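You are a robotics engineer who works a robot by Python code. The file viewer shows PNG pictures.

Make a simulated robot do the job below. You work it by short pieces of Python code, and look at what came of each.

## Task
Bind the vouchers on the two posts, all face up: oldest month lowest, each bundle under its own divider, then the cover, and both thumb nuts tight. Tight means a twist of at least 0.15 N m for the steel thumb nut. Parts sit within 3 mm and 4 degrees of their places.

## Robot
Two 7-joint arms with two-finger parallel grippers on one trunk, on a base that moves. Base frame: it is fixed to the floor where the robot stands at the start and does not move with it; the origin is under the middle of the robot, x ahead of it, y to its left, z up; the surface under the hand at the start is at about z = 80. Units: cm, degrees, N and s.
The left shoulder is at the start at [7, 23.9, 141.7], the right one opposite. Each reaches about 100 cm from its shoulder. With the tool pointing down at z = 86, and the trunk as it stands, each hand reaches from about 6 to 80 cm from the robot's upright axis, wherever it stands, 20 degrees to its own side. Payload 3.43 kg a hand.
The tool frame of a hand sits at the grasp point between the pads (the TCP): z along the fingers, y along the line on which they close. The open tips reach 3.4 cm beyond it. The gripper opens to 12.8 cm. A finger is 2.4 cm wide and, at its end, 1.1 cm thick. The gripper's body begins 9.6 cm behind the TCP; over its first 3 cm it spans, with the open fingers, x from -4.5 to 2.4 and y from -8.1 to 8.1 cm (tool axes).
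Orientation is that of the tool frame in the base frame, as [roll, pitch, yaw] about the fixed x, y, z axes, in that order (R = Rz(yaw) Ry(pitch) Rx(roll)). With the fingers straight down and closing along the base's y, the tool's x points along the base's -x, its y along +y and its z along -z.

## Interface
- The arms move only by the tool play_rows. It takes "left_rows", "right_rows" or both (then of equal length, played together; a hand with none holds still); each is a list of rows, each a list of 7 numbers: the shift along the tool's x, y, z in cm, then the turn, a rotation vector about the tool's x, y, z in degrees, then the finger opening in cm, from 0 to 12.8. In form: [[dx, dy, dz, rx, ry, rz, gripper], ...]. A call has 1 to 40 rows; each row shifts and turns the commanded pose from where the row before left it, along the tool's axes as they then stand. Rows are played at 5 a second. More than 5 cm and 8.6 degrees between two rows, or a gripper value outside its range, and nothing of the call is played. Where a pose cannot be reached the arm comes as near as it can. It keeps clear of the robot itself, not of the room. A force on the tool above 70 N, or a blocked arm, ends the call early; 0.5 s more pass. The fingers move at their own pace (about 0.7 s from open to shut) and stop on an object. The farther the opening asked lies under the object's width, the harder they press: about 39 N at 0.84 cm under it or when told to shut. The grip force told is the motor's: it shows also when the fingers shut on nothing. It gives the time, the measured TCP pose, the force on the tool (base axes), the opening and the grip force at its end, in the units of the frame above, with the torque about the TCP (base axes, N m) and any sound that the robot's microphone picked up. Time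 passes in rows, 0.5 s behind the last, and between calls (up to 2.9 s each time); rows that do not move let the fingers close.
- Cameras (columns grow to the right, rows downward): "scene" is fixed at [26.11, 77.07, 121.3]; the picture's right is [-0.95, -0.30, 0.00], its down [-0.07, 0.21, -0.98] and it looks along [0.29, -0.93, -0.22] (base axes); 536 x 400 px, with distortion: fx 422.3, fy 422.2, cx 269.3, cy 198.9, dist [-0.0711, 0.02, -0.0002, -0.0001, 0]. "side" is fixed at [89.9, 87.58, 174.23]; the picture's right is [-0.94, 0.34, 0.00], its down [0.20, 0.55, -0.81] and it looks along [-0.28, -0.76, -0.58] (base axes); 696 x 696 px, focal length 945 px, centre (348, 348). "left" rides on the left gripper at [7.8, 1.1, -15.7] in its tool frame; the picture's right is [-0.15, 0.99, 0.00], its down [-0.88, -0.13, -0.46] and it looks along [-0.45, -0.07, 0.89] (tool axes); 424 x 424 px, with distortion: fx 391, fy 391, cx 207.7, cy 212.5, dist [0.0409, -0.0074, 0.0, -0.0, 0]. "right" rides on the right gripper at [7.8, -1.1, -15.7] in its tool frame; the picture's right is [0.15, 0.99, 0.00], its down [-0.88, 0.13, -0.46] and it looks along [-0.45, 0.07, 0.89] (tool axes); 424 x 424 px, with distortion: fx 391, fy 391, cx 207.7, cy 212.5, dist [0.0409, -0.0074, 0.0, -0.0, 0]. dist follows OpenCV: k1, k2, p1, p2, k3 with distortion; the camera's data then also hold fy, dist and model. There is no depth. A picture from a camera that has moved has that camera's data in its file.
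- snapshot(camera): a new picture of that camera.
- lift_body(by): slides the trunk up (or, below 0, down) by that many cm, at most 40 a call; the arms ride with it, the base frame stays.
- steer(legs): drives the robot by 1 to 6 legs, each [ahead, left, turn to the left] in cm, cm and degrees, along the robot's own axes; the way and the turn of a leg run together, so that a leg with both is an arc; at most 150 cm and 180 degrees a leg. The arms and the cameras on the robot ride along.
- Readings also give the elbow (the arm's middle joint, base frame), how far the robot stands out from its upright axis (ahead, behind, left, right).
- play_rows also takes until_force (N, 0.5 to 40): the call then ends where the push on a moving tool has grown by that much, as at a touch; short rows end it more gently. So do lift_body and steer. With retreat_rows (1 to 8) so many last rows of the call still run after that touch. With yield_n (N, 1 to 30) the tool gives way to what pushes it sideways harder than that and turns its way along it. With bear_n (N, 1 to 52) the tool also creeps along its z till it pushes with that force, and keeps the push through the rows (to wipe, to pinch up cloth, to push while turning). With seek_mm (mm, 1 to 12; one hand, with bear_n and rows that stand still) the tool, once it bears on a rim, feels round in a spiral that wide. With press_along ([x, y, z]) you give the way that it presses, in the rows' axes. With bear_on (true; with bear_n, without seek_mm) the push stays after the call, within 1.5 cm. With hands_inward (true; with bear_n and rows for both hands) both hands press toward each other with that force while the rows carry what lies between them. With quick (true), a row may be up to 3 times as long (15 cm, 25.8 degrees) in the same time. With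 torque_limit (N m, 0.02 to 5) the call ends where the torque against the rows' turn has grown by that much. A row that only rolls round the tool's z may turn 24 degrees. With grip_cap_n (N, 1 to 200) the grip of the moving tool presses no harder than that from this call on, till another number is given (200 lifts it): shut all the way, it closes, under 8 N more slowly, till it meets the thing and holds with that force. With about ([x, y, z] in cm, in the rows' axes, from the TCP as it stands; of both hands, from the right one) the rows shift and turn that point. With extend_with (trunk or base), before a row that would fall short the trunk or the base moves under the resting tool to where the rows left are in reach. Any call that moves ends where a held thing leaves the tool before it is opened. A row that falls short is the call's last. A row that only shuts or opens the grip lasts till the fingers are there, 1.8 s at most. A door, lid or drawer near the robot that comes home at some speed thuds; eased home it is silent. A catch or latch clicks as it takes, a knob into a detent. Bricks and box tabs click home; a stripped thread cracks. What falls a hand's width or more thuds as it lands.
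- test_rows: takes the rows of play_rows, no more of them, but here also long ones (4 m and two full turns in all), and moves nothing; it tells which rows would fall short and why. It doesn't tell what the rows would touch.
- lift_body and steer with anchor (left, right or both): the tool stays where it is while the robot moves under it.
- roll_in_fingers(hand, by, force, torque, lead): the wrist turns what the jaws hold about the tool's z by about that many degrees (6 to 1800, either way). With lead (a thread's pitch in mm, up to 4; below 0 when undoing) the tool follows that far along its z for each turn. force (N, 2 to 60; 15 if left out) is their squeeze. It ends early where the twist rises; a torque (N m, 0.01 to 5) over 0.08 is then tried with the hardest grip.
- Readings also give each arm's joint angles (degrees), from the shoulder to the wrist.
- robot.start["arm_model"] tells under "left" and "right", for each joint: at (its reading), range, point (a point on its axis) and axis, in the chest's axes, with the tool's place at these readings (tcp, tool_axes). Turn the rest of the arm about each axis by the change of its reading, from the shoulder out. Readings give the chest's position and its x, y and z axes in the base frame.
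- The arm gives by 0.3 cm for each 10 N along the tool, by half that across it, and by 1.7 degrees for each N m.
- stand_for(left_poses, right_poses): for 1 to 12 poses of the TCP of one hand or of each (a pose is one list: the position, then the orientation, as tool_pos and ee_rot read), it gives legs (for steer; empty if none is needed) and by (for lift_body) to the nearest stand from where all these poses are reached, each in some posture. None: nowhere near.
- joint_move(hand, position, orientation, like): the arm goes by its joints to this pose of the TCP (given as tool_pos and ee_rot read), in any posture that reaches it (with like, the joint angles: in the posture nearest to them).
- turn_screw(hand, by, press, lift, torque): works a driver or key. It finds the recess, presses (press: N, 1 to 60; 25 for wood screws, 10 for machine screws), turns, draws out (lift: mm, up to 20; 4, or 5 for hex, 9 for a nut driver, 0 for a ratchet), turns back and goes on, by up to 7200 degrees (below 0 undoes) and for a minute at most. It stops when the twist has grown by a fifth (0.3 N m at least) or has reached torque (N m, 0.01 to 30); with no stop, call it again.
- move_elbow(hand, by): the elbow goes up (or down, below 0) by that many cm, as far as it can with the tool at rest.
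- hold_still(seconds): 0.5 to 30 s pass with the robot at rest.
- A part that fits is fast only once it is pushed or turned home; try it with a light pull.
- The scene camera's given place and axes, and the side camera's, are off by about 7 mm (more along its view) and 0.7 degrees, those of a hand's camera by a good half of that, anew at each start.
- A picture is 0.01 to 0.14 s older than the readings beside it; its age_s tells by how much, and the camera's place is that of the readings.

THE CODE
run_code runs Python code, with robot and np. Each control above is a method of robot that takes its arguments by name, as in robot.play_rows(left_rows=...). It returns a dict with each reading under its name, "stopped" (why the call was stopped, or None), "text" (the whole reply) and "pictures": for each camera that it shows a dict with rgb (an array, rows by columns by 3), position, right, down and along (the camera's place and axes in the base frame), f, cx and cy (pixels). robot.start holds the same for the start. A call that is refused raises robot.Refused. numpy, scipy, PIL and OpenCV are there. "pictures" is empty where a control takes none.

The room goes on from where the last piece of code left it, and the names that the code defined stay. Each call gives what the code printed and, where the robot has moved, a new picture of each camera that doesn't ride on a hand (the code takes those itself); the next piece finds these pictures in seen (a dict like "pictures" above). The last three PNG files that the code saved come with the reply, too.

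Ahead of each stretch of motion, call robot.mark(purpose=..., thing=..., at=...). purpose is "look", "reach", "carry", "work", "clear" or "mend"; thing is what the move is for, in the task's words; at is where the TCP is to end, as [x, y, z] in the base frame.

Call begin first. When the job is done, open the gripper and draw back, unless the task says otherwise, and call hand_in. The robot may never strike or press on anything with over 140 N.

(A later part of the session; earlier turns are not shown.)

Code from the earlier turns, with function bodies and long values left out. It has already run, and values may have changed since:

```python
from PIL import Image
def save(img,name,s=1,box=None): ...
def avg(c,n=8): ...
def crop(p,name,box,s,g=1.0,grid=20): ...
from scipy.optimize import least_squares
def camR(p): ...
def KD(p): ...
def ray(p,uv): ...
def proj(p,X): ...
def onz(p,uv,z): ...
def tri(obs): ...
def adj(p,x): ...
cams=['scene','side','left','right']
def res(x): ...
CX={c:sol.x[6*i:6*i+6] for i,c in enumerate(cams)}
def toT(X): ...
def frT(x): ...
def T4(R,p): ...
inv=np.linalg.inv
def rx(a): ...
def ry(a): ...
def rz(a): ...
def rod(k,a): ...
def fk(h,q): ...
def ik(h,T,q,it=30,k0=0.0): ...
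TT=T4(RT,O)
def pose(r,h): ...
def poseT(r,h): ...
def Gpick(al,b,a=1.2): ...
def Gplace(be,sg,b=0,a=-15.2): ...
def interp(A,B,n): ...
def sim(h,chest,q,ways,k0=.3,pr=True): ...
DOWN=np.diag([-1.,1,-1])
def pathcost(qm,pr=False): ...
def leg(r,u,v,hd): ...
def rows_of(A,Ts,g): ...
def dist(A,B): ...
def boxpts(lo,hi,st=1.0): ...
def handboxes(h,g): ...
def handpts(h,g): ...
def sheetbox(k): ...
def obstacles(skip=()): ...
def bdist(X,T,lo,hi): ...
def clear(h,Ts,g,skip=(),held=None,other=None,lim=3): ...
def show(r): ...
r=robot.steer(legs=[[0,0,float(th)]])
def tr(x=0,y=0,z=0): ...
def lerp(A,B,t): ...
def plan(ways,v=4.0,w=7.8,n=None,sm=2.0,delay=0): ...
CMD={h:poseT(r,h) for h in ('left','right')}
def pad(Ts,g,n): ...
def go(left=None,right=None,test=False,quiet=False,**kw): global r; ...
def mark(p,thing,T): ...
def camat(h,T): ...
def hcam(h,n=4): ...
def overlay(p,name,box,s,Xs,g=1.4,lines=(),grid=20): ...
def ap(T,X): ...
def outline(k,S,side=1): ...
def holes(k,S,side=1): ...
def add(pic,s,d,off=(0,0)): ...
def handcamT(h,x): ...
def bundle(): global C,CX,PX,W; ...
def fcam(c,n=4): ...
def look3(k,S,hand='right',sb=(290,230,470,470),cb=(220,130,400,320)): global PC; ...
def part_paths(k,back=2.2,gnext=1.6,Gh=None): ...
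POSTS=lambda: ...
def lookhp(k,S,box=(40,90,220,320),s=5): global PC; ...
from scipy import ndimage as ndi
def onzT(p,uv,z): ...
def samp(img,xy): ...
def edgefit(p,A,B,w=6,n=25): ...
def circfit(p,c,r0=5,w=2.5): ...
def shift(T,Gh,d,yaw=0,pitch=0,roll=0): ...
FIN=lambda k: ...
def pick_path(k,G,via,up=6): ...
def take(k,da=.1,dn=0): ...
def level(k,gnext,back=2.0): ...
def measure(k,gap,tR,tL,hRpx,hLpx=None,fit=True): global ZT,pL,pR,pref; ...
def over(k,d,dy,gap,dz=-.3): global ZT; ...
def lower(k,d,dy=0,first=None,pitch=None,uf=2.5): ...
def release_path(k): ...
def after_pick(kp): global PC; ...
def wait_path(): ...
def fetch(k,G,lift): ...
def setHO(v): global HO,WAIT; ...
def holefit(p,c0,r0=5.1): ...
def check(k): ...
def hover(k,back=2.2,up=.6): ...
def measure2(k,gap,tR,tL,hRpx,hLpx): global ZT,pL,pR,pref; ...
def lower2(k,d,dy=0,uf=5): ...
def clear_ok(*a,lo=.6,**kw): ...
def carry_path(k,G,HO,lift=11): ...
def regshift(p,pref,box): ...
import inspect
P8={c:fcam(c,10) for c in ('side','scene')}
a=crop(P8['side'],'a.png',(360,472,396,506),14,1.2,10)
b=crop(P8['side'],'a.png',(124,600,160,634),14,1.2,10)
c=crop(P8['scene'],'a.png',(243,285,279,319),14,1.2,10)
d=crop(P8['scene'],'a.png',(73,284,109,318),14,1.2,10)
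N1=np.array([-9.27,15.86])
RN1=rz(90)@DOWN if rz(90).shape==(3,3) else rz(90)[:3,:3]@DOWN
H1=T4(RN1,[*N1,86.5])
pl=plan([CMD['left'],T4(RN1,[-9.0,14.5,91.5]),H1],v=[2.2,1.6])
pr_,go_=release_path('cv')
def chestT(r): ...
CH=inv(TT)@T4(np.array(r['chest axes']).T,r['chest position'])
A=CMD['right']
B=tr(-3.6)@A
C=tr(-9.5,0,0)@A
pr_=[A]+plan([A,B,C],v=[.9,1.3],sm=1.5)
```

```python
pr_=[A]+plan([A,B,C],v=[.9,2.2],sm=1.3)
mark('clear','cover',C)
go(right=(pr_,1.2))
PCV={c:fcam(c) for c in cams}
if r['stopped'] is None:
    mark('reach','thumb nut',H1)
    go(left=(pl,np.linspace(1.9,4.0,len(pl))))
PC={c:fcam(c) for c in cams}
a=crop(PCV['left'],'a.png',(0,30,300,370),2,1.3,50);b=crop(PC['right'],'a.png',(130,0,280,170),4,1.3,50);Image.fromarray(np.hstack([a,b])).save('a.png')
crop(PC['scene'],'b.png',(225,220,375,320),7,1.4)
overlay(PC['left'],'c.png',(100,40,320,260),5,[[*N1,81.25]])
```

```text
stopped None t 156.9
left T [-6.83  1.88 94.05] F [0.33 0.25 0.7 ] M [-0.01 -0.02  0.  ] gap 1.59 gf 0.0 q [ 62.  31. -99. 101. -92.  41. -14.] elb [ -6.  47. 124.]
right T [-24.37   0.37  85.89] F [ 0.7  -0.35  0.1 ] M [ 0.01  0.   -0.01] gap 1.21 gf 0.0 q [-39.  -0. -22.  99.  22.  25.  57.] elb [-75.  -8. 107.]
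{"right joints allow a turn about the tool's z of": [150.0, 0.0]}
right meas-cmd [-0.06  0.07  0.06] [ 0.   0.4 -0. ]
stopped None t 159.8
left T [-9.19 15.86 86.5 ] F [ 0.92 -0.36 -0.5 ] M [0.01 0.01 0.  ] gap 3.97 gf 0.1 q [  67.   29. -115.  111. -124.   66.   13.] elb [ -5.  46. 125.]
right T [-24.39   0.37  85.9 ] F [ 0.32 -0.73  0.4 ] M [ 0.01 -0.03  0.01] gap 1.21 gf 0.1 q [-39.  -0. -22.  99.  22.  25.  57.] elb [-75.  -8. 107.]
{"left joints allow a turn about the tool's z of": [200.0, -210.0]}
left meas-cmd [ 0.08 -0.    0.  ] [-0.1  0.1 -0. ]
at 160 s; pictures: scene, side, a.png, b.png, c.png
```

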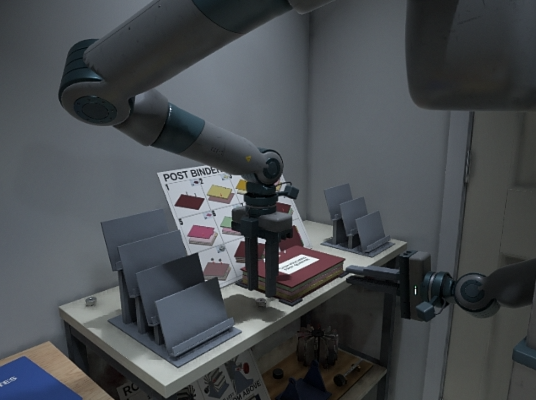

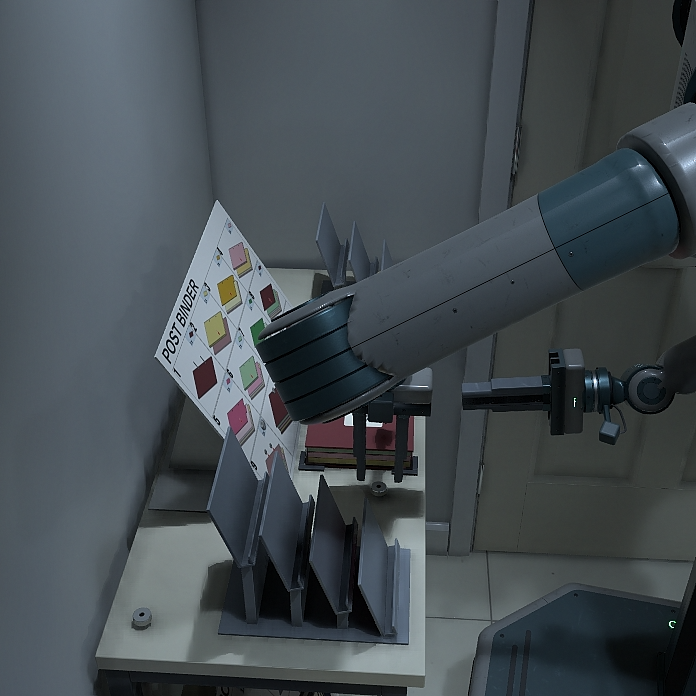

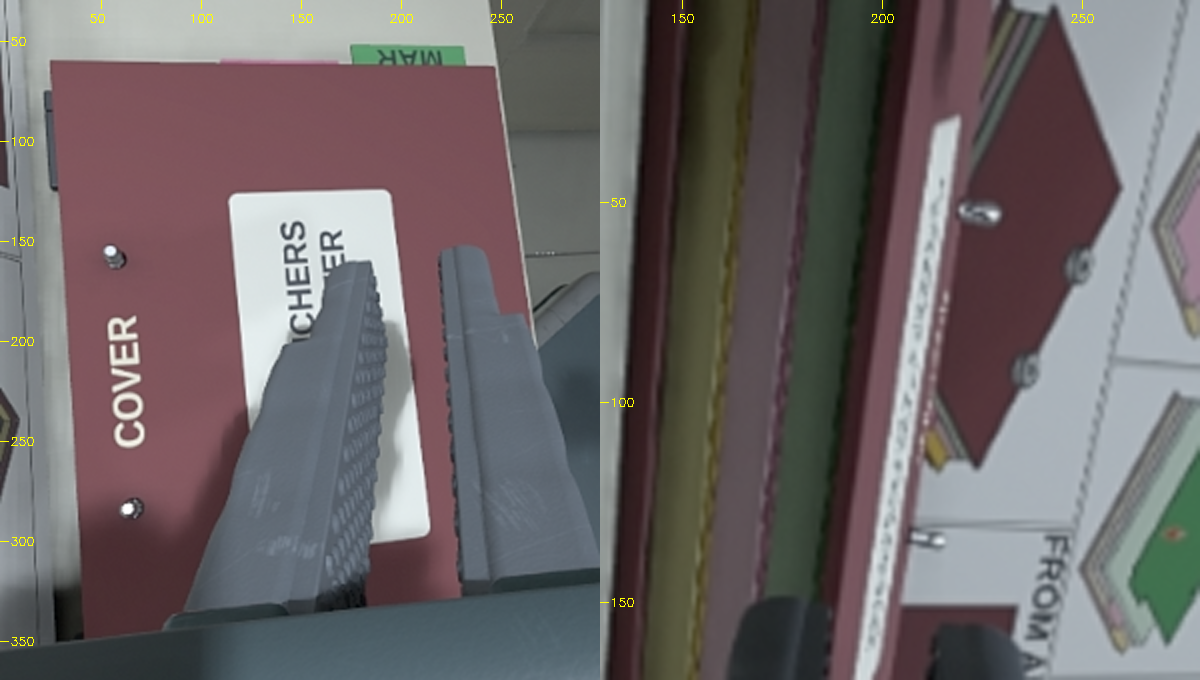

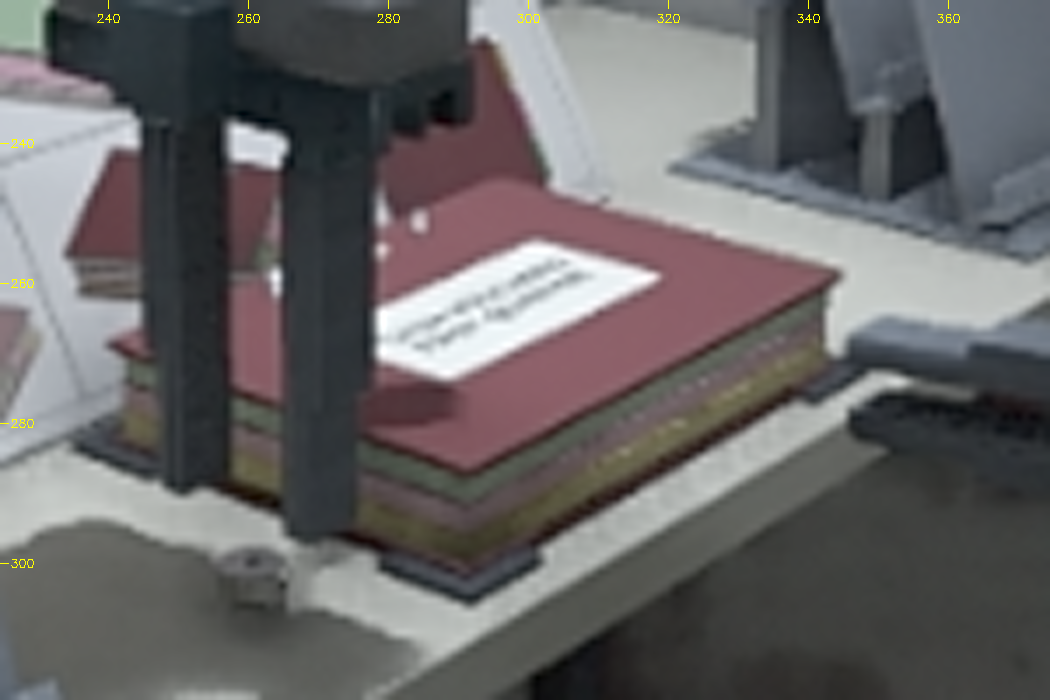

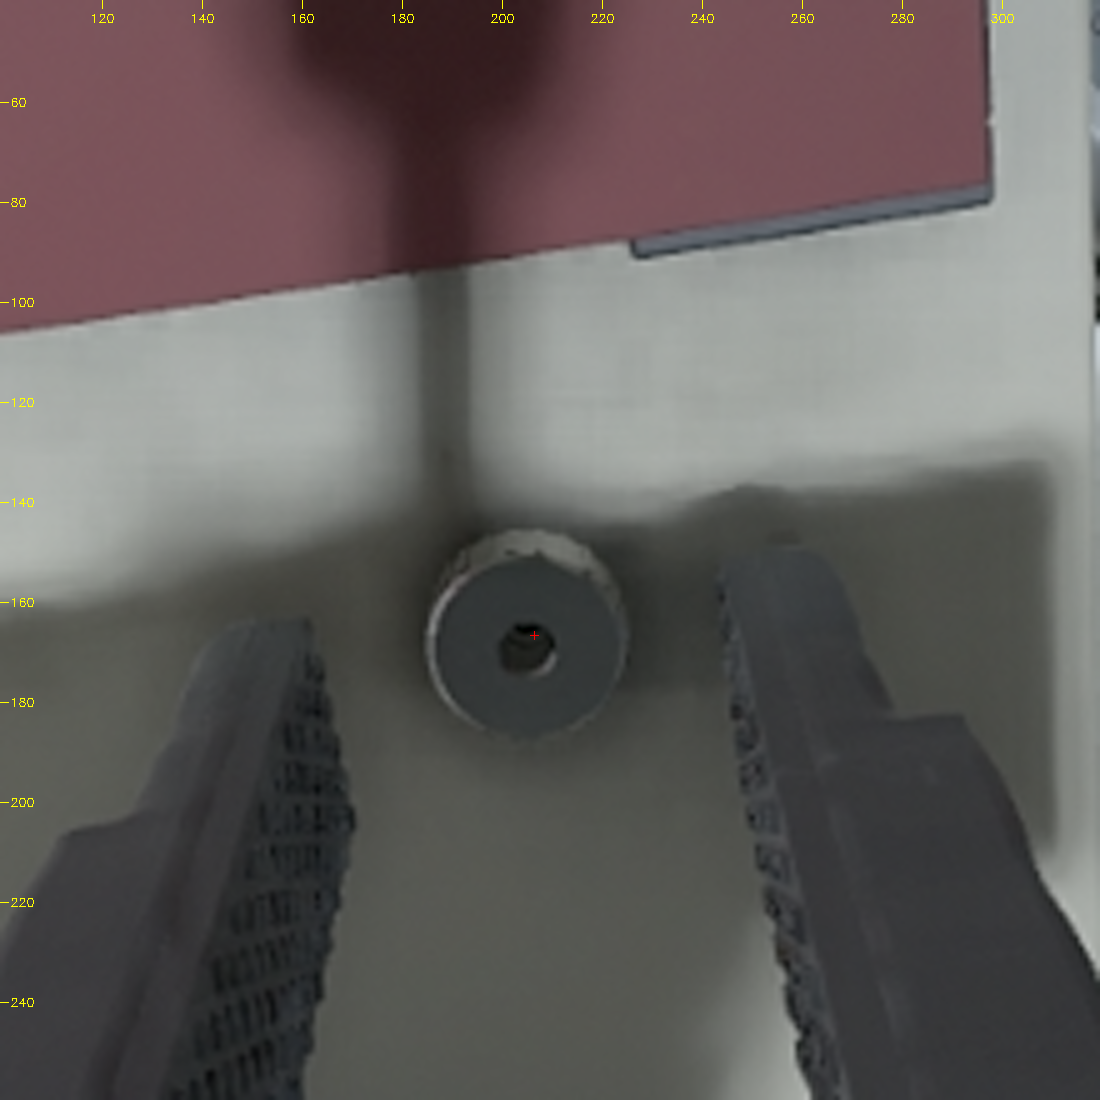

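```python
p=fcam('left',10);PN1=p;TL=poseT(r,'left');TLN1=TL
print(handcamT('left',CX['left']),CX['left'])
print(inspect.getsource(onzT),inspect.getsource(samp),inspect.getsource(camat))
def ringfit(p,c,z,R,w=.18,angs=None,it=3,fixR=False):
    c=np.array(c,float);angs=np.radians(np.arange(0,360,6) if angs is None else angs)
    for _ in range(it):
        E=[]
        for a in angs:
            d=np.array([np.cos(a),np.sin(a)]);s=np.arange(R-w,R+w,.008);X=np.c_[c+s[:,None]*d,np.full(len(s),z)]
            v=samp(p['f32'],proj(p,frT(X)));g=ndi.gaussian_filter1d(np.linalg.norm(np.gradient(v,axis=0),axis=1),3);E.append(c+d*s[g.argmax()])
        E=np.array(E);f=least_squares(lambda x:np.linalg.norm(E-x[:2],axis=1)-(R if fixR else x[2]),[*c,R],loss='soft_l1',f_scale=.015);c=f.x[:2];R=R if fixR else f.x[2]
    return c.round(3),round(R,3),np.median(abs(f.fun)).round(3)
np.set_printoptions(precision=3,suppress=True)
for z in (81.0,81.2,81.4):
    c0=onzT(p,[205.2,169.3],z).ravel()[:2]
    print(z,'hole',ringfit(p,c0,z,.3,.12),'rim',ringfit(p,c0,z,1.1,.12,angs=np.r_[60:121:4,240:301:4]))
def fingerlines(T,g):
    L=[]
    for s in (1,-1):
        L.append([[1.2,s*g/2,0],[1.2,s*g/2,3.4],[1.2,s*(g/2+1.1),3.4],[1.2,s*(g/2+1.1),2]]);L.append([[1.2,s*g/2,3.4],[-1.2,s*g/2,3.4],[-1.2,s*g/2,-2]])
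    return [np.array(l)@T[:3,:3].T+T[:3,3] for l in L]
overlay(p,'a.png',(120,130,300,280),6,[],g=1.8,lines=fingerlines(TL,3.97))
crop(p,'b.png',(175,135,235,195),16,1.6,10)
print(TL)
```

```text
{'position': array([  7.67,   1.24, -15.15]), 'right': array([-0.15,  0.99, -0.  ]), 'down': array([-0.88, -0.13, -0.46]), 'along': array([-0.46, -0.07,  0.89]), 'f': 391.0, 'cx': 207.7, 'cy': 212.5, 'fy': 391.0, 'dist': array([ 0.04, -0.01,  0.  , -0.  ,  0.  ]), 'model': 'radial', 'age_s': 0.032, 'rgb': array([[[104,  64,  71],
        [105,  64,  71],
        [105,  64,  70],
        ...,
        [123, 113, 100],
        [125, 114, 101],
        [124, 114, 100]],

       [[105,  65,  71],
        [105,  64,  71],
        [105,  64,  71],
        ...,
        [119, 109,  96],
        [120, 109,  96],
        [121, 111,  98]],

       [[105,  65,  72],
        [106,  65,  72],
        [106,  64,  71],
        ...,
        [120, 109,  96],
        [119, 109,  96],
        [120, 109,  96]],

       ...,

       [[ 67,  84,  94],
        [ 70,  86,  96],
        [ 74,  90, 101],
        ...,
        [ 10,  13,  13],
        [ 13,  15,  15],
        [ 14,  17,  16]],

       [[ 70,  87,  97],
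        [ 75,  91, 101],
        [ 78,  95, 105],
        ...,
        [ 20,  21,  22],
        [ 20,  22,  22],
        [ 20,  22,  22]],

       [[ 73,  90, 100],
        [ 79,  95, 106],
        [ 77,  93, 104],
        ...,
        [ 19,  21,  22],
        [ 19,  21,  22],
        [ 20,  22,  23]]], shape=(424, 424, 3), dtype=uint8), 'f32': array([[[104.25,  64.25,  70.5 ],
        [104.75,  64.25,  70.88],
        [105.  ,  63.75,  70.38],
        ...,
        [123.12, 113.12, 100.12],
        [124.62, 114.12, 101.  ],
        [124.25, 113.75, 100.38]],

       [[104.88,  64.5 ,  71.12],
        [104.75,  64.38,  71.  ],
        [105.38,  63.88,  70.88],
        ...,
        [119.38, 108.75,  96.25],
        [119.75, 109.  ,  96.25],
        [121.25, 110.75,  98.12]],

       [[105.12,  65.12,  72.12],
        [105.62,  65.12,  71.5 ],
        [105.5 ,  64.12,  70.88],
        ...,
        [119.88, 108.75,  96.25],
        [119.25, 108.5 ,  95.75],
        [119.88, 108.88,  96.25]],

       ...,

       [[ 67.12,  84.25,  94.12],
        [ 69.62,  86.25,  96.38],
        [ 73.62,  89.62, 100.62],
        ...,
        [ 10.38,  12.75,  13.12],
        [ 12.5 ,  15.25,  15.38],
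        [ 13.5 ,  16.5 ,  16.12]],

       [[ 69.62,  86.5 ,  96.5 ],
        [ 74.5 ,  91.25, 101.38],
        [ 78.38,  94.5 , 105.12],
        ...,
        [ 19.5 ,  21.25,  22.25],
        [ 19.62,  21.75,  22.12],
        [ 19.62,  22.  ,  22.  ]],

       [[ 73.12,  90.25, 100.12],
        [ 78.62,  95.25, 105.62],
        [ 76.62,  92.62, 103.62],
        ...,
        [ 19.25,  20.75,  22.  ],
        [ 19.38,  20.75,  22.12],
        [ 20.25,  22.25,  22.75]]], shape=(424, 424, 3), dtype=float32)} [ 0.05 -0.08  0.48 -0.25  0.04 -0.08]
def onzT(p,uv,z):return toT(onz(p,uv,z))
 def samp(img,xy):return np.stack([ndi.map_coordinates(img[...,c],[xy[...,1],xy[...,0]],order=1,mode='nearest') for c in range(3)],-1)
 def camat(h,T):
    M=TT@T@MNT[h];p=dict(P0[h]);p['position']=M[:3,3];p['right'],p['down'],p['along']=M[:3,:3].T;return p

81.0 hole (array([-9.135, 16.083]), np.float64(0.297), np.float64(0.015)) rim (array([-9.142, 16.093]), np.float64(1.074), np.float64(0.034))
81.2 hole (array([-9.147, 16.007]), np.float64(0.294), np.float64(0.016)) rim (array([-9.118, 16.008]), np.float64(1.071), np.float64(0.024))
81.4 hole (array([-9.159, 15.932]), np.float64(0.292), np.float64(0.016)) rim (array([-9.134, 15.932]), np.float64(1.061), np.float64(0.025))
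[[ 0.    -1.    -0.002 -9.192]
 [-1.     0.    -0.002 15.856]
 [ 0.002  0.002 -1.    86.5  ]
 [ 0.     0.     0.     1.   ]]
at 160 s; pictures: a.png, b.png
```

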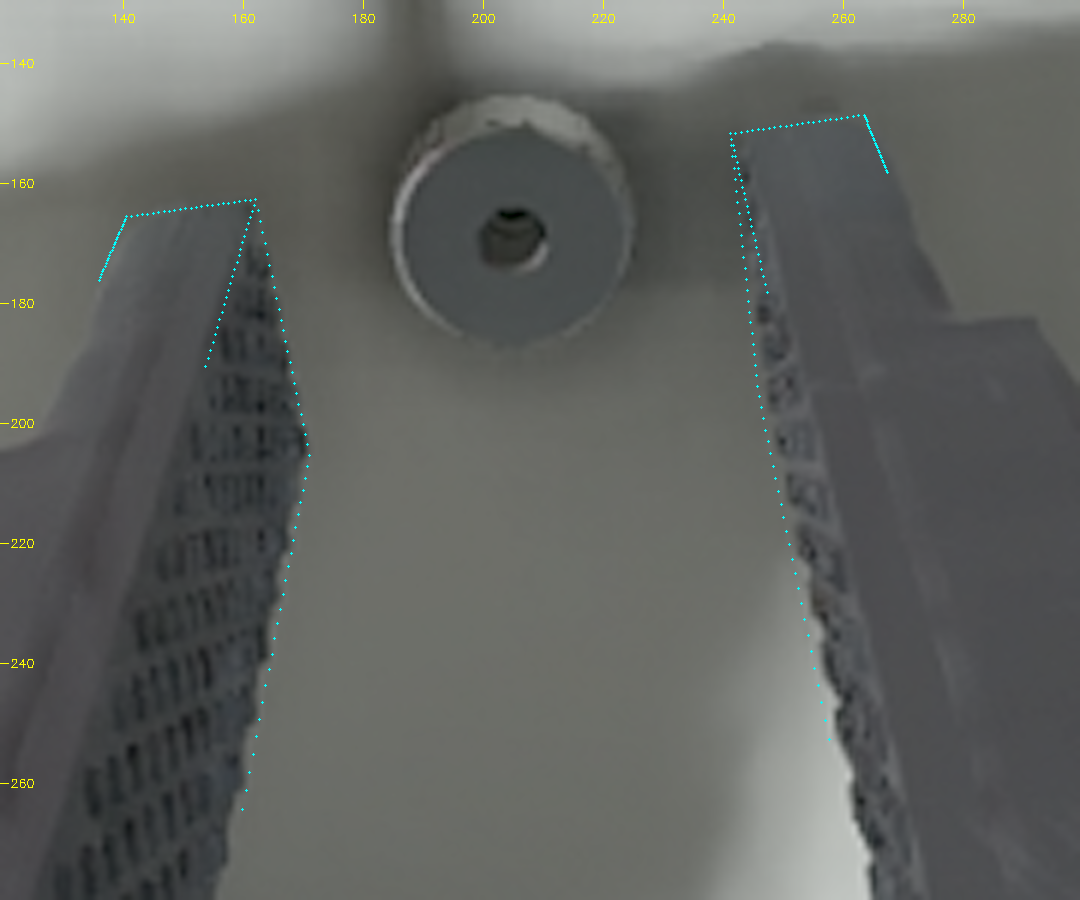

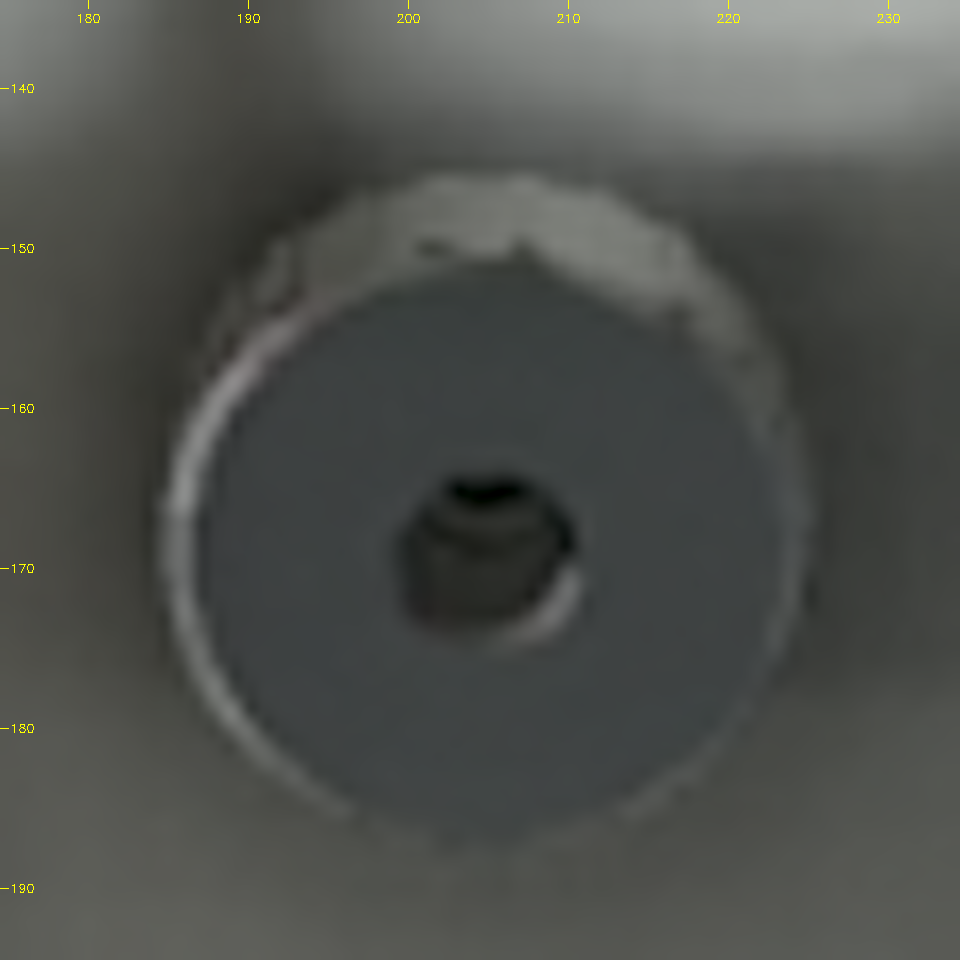

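```python
G1=T4(RN1,[-9.27+.08,15.86+.11,83.6])
mark('reach','thumb nut',G1)
pl=plan([CMD['left'],G1],v=1.0,sm=1)
go(left=(pl,np.linspace(3.7,3.0,len(pl))))
p=fcam('left',8);TL=poseT(r,'left')
def nutT(p,TL,zt,g=None):
    """centre of the nut's top in tool axes, top assumed at tool z=zt"""
    X=(TL@np.array([0,0,zt,1]))[:3]
    c,R,e=ringfit(p,X[:2] if g is None else g,X[2],.29,.16,it=4);c2,R2,e2=ringfit(p,c,X[2],1.07,.1)
    f=lambda c:(inv(TL)@np.r_[c,X[2],1])[:3].round(3)
    return f(c),R,e,f(c2),R2,e2
for z in (81.1,81.3):print(z,nutT(p,TL,TL[2,3]-z))
overlay(p,'a.png',(120,120,300,270),6,[(TL@np.array([0,0,TL[2,3]-81.25,1]))[:3]],g=1.8,lines=fingerlines(TL,r['left_finger_gap']))
PC={c:fcam(c,8) for c in ('scene','side')}
a=crop(PC['side'],'b.png',(354,466,404,506),14,1.4,10);b=crop(PC['scene'],'b.png',(236,280,286,320),14,1.4,10);Image.fromarray(np.hstack([a,b])).save('b.png')
```

```text
stopped None t 161.2
left T [-9.141 15.889 83.49 ] F [1.544 0.465 0.7  ] M [ 0.004 -0.009  0.03 ] gap 2.99 gf 0.0 q [  65.   28. -116.  107. -126.   64.   13.] elb [ -6.  45. 124.]
right T [-24.4     0.366  85.9  ] F [ 0.264 -0.102  0.5  ] M [-0.019 -0.03   0.01 ] gap 1.21 gf 0.0 q [-39.  -0. -22.  99.  22.  25.  57.] elb [-75.  -8. 107.]
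{"left joints allow a turn about the tool's z of": [200.0, -210.0]}
left meas-cmd [ 0.049 -0.081 -0.11 ] [ 0.4 -0.1 -0. ]
81.1 (array([-0.124, -0.054,  2.391]), np.float64(0.32), np.float64(0.009), array([-0.146, -0.039,  2.391]), np.float64(1.097), np.float64(0.041))
81.3 (array([-0.038, -0.041,  2.19 ]), np.float64(0.316), np.float64(0.008), array([-0.064, -0.023,  2.19 ]), np.float64(1.085), np.float64(0.041))
at 161 s; pictures: scene, side, a.png, b.png
```

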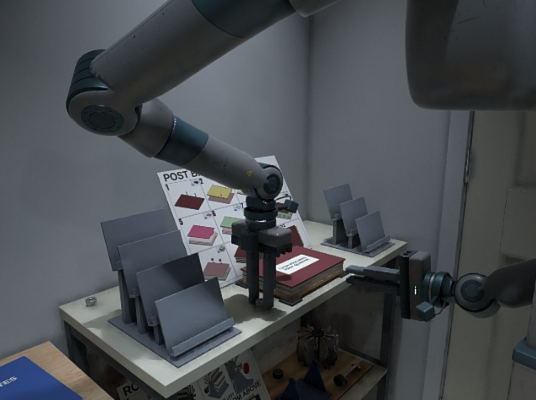

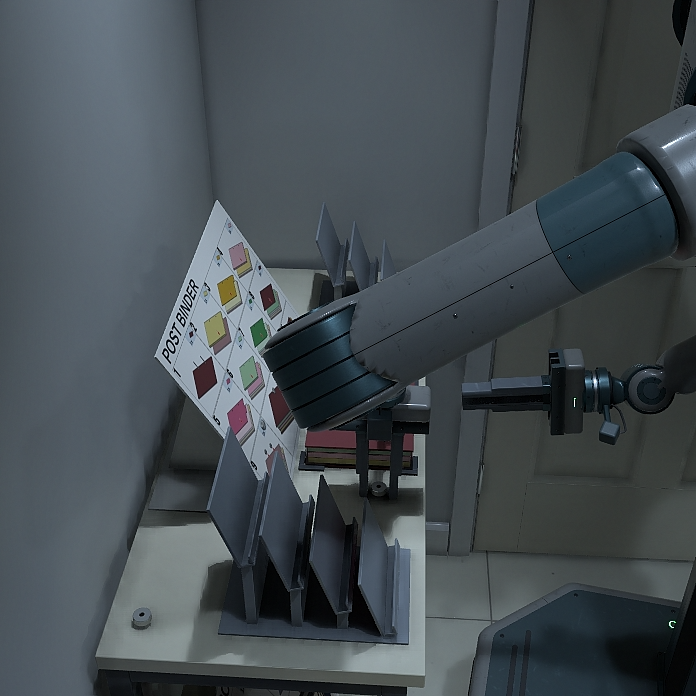

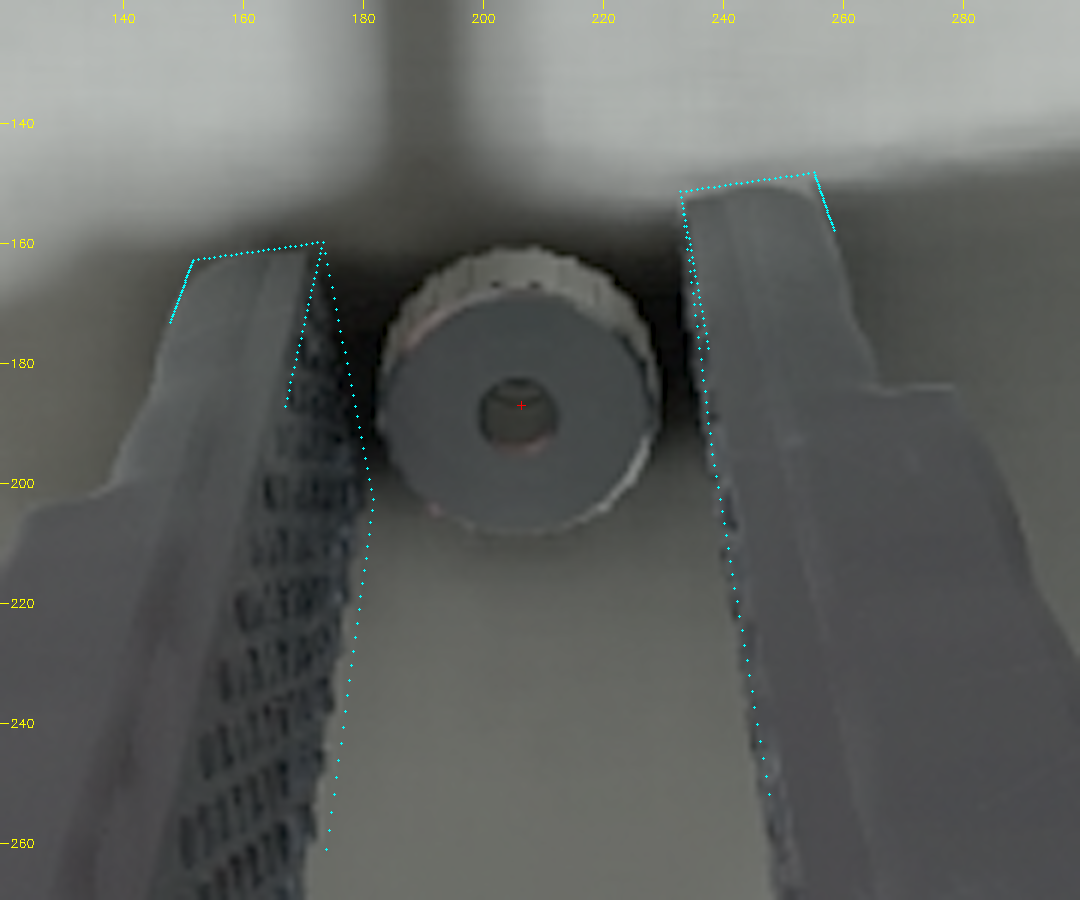

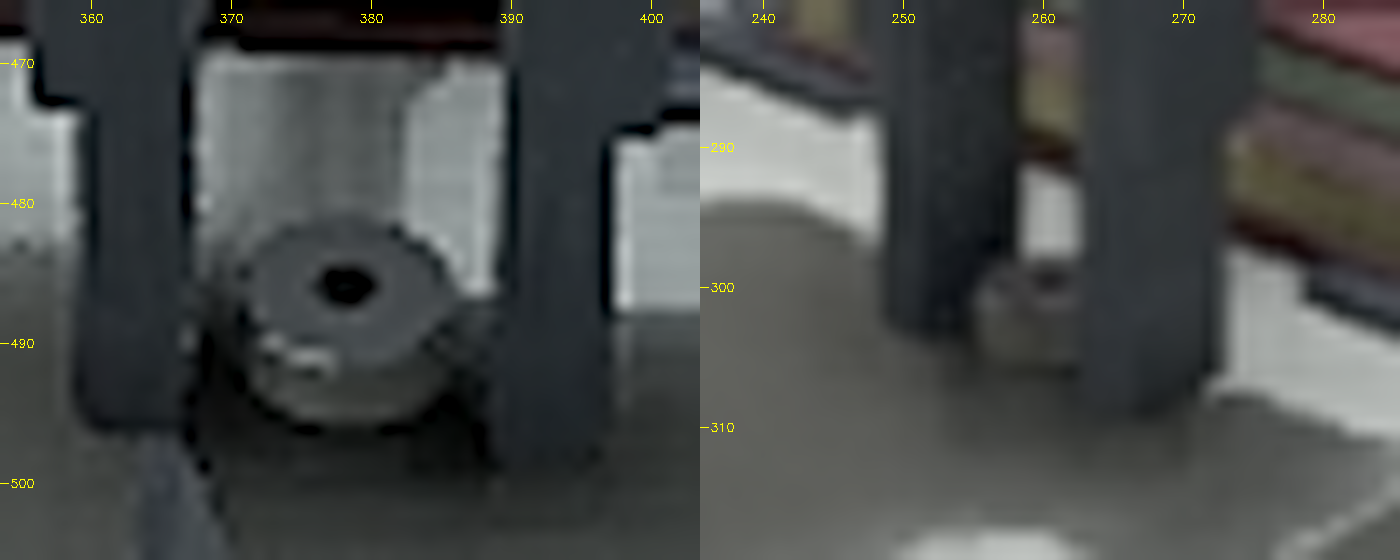

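```python
go(left=([CMD['left']],0.0))
PG1=fcam('left',6);print(nutT(PG1,poseT(r,'left'),2.18))
if 1.8<r['left_finger_gap']<2.4:
    H=T4(RN1,[.13,-3.7,92.6])
    pl=plan([CMD['left'],tr(0,0,5.5)@CMD['left'],T4(RN1,[-6.2,9.7,92.8]),H],v=[2.2,2.8,2.8],sm=2.5)
    clear('left',pl,2.2,other=([CMD['right']],1.2))
    mark('carry','thumb nut',H)
    go(left=(pl,0.0))
    PC={c:fcam(c,8) for c in cams};TL=poseT(r,'left');print(nutT(PC['left'],TL,2.18))
    overlay(PC['left'],'a.png',(130,100,280,260),6,[[.15,-3.7,85.02],[.15,4.3,85.02]],g=1.6)
    crop(PC['right'],'b.png',(190,70,320,190),8,1.4,10)
    crop(PC['scene'],'c.png',(250,210,320,275),14,1.4,10)
```

```text
stopped None t 161.7
left T [-9.133 15.871 83.48 ] F [ 0.69  -0.569  0.7  ] M [-0.023 -0.021  0.03 ] gap 2.09 gf 38.5 q [  65.   28. -116.  107. -126.   64.   13.] elb [ -6.  45. 124.]
right T [-24.391   0.37   85.89 ] F [-0.405  0.914 -0.2  ] M [-0.001 -0.022  0.01 ] gap 1.21 gf 0.1 q [-39.  -0. -22.  99.  22.  25.  57.] elb [-75.  -8. 107.]
{'left_mean force': [0.01, 0.37, -0.03], 'right_mean force': [0.06, -0.2, 0.02], "left joints allow a turn about the tool's z of": [200.0, -210.0]}
left meas-cmd [ 0.057 -0.099 -0.12 ] [ 0.3 -0.   0. ]
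(array([-0.059, -0.049,  2.18 ]), np.float64(0.328), np.float64(0.012), array([-0.051, -0.056,  2.18 ]), np.float64(1.067), np.float64(0.037))
left clearance {('tip', 'table'): (0.9, 0)}
stopped None t 165.5
left T [ 0.081 -3.738 92.56 ] F [-0.05   0.853 -0.6  ] M [ 0.013 -0.005  0.03 ] gap 2.09 gf 38.9 q [  73.    6. -106.   82. -106.   71.    1.] elb [ -3.  28. 128.]
right T [-24.313   0.218  85.97 ] F [ 0.396 -0.153  0.1  ] M [ 0.003 -0.031  0.04 ] gap 1.21 gf 0.0 q [-39.  -0. -22.  99.  22.  26.  57.] elb [-75.  -8. 107.]
{"left joints allow a turn about the tool's z of": [170.0, -200.0]}
left meas-cmd [-0.049 -0.038 -0.04 ] [0.1 0.  0. ]
(array([-0.151, -0.153,  2.18 ]), np.float64(0.32), np.float64(0.016), array([-0.159, -0.125,  2.18 ]), np.float64(1.077), np.float64(0.024))
at 166 s; pictures: scene, side, a.png, b.png, c.png
```

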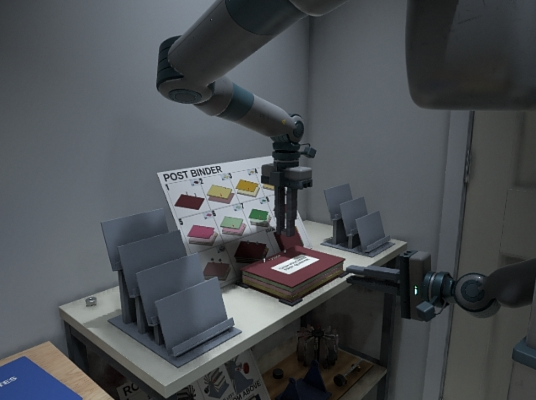

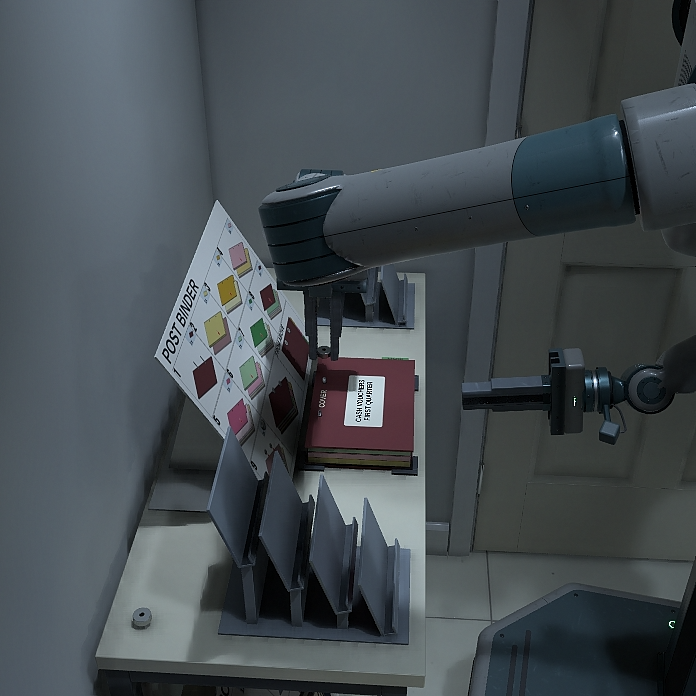

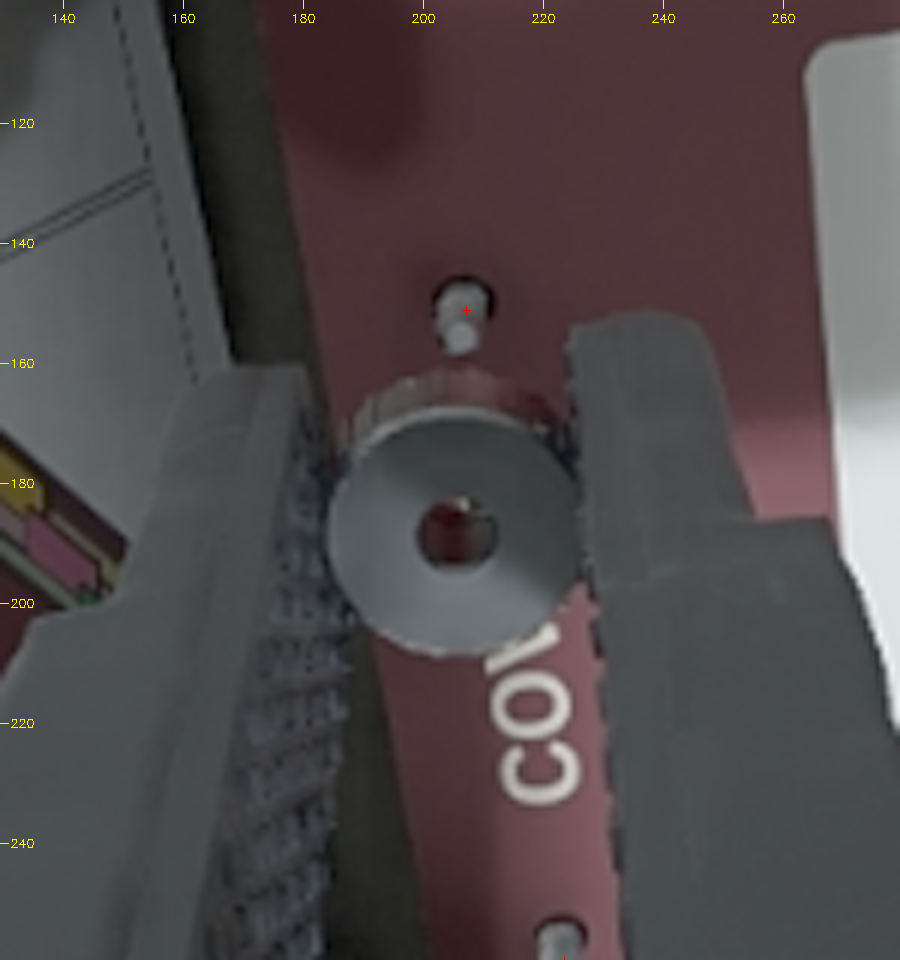

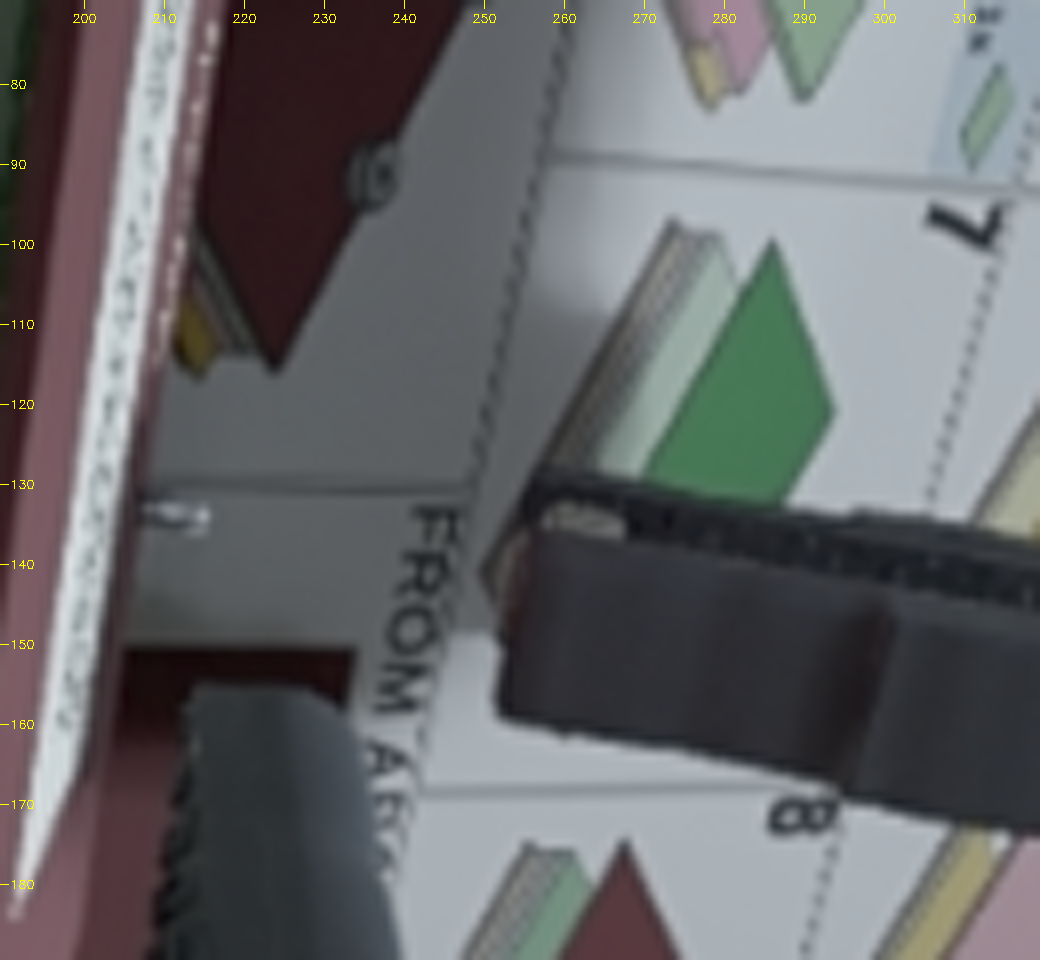

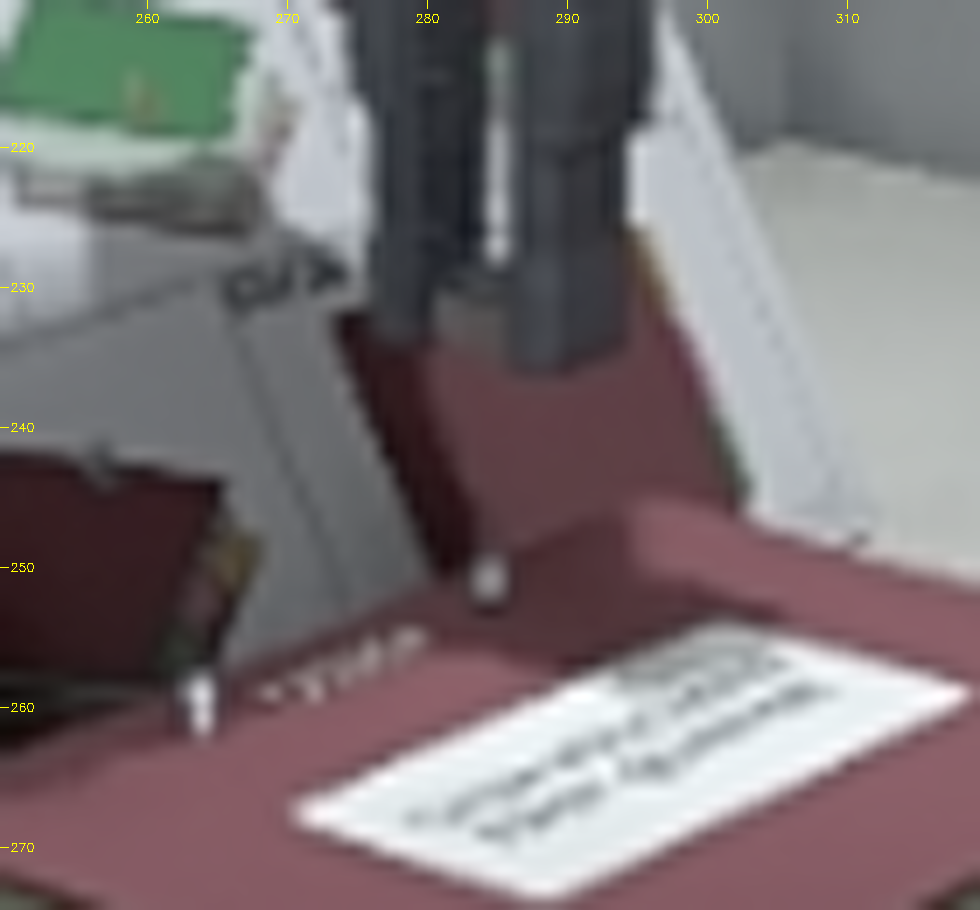

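```python
HC=handcamT('left',CX['left'])
def toolpt(uv,z): return np.array(onz(HC,uv,z)).ravel()
p=PC['left'];s=robot.snapshot(camera='left');print([k for k in s if 'pos' in k]);
if 'left_tool_pos' in s: print(poseT(s,'left'),poseT(s,'right')[:3,3])
ch,rh=circfit(p,[205.7,188.6],6.5,2);ct,rt=circfit(p,[206.2,155.3],2.4,1.0);print(ch,rh,ct,rt)
print('hole',toolpt(ch,2.18))
for z in (7.3,7.45,7.6):print('tip',toolpt(ct,z))
crop(p,'a.png',(190,135,222,167),28,1.5,5)
TS=poseT(s,'left') if 'left_tool_pos' in s else TL
def fl2(T,g):
    L=[]
    for s in (1,-1):
        for y in (g/2,g/2+1.1):
            L.append([[1.2,s*y,0],[1.2,s*y,3.4],[-1.2,s*y,3.4],[-1.2,s*y,0]])
    L.append([[0,0,2],[0,0,8.5]])
    return [np.array(l)@T[:3,:3].T+T[:3,3] for l in L]
overlay(PC['right'],'b.png',(195,115,285,170),13,[(TS@np.array([0,0,z,1]))[:3] for z in (2.18,3.67,7.5)],g=1.6,lines=fl2(TS,2.1),grid=10)
a=overlay(PC['side'],'c.png',(300,335,350,390),14,[(TS@np.array([0,0,z,1]))[:3] for z in (2.18,7.5)],g=1.5,grid=10)
b=overlay(PC['scene'],'c.png',(262,210,312,265),14,[(TS@np.array([0,0,z,1]))[:3] for z in (2.18,7.5)],g=1.5,lines=fl2(TS,2.1),grid=10);Image.fromarray(np.hstack([a,b])).save('c.png')
```

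```text
[]
[205.561 188.976] 6.345744380377181 [206.169 155.482] 2.524255656478753
hole [0.032 0.01  2.18 ]
tip [-0.053  0.012  7.3  ]
tip [-0.105  0.004  7.45 ]
tip [-0.157 -0.004  7.6  ]
at 166 s; pictures: a.png, b.png, c.png
```

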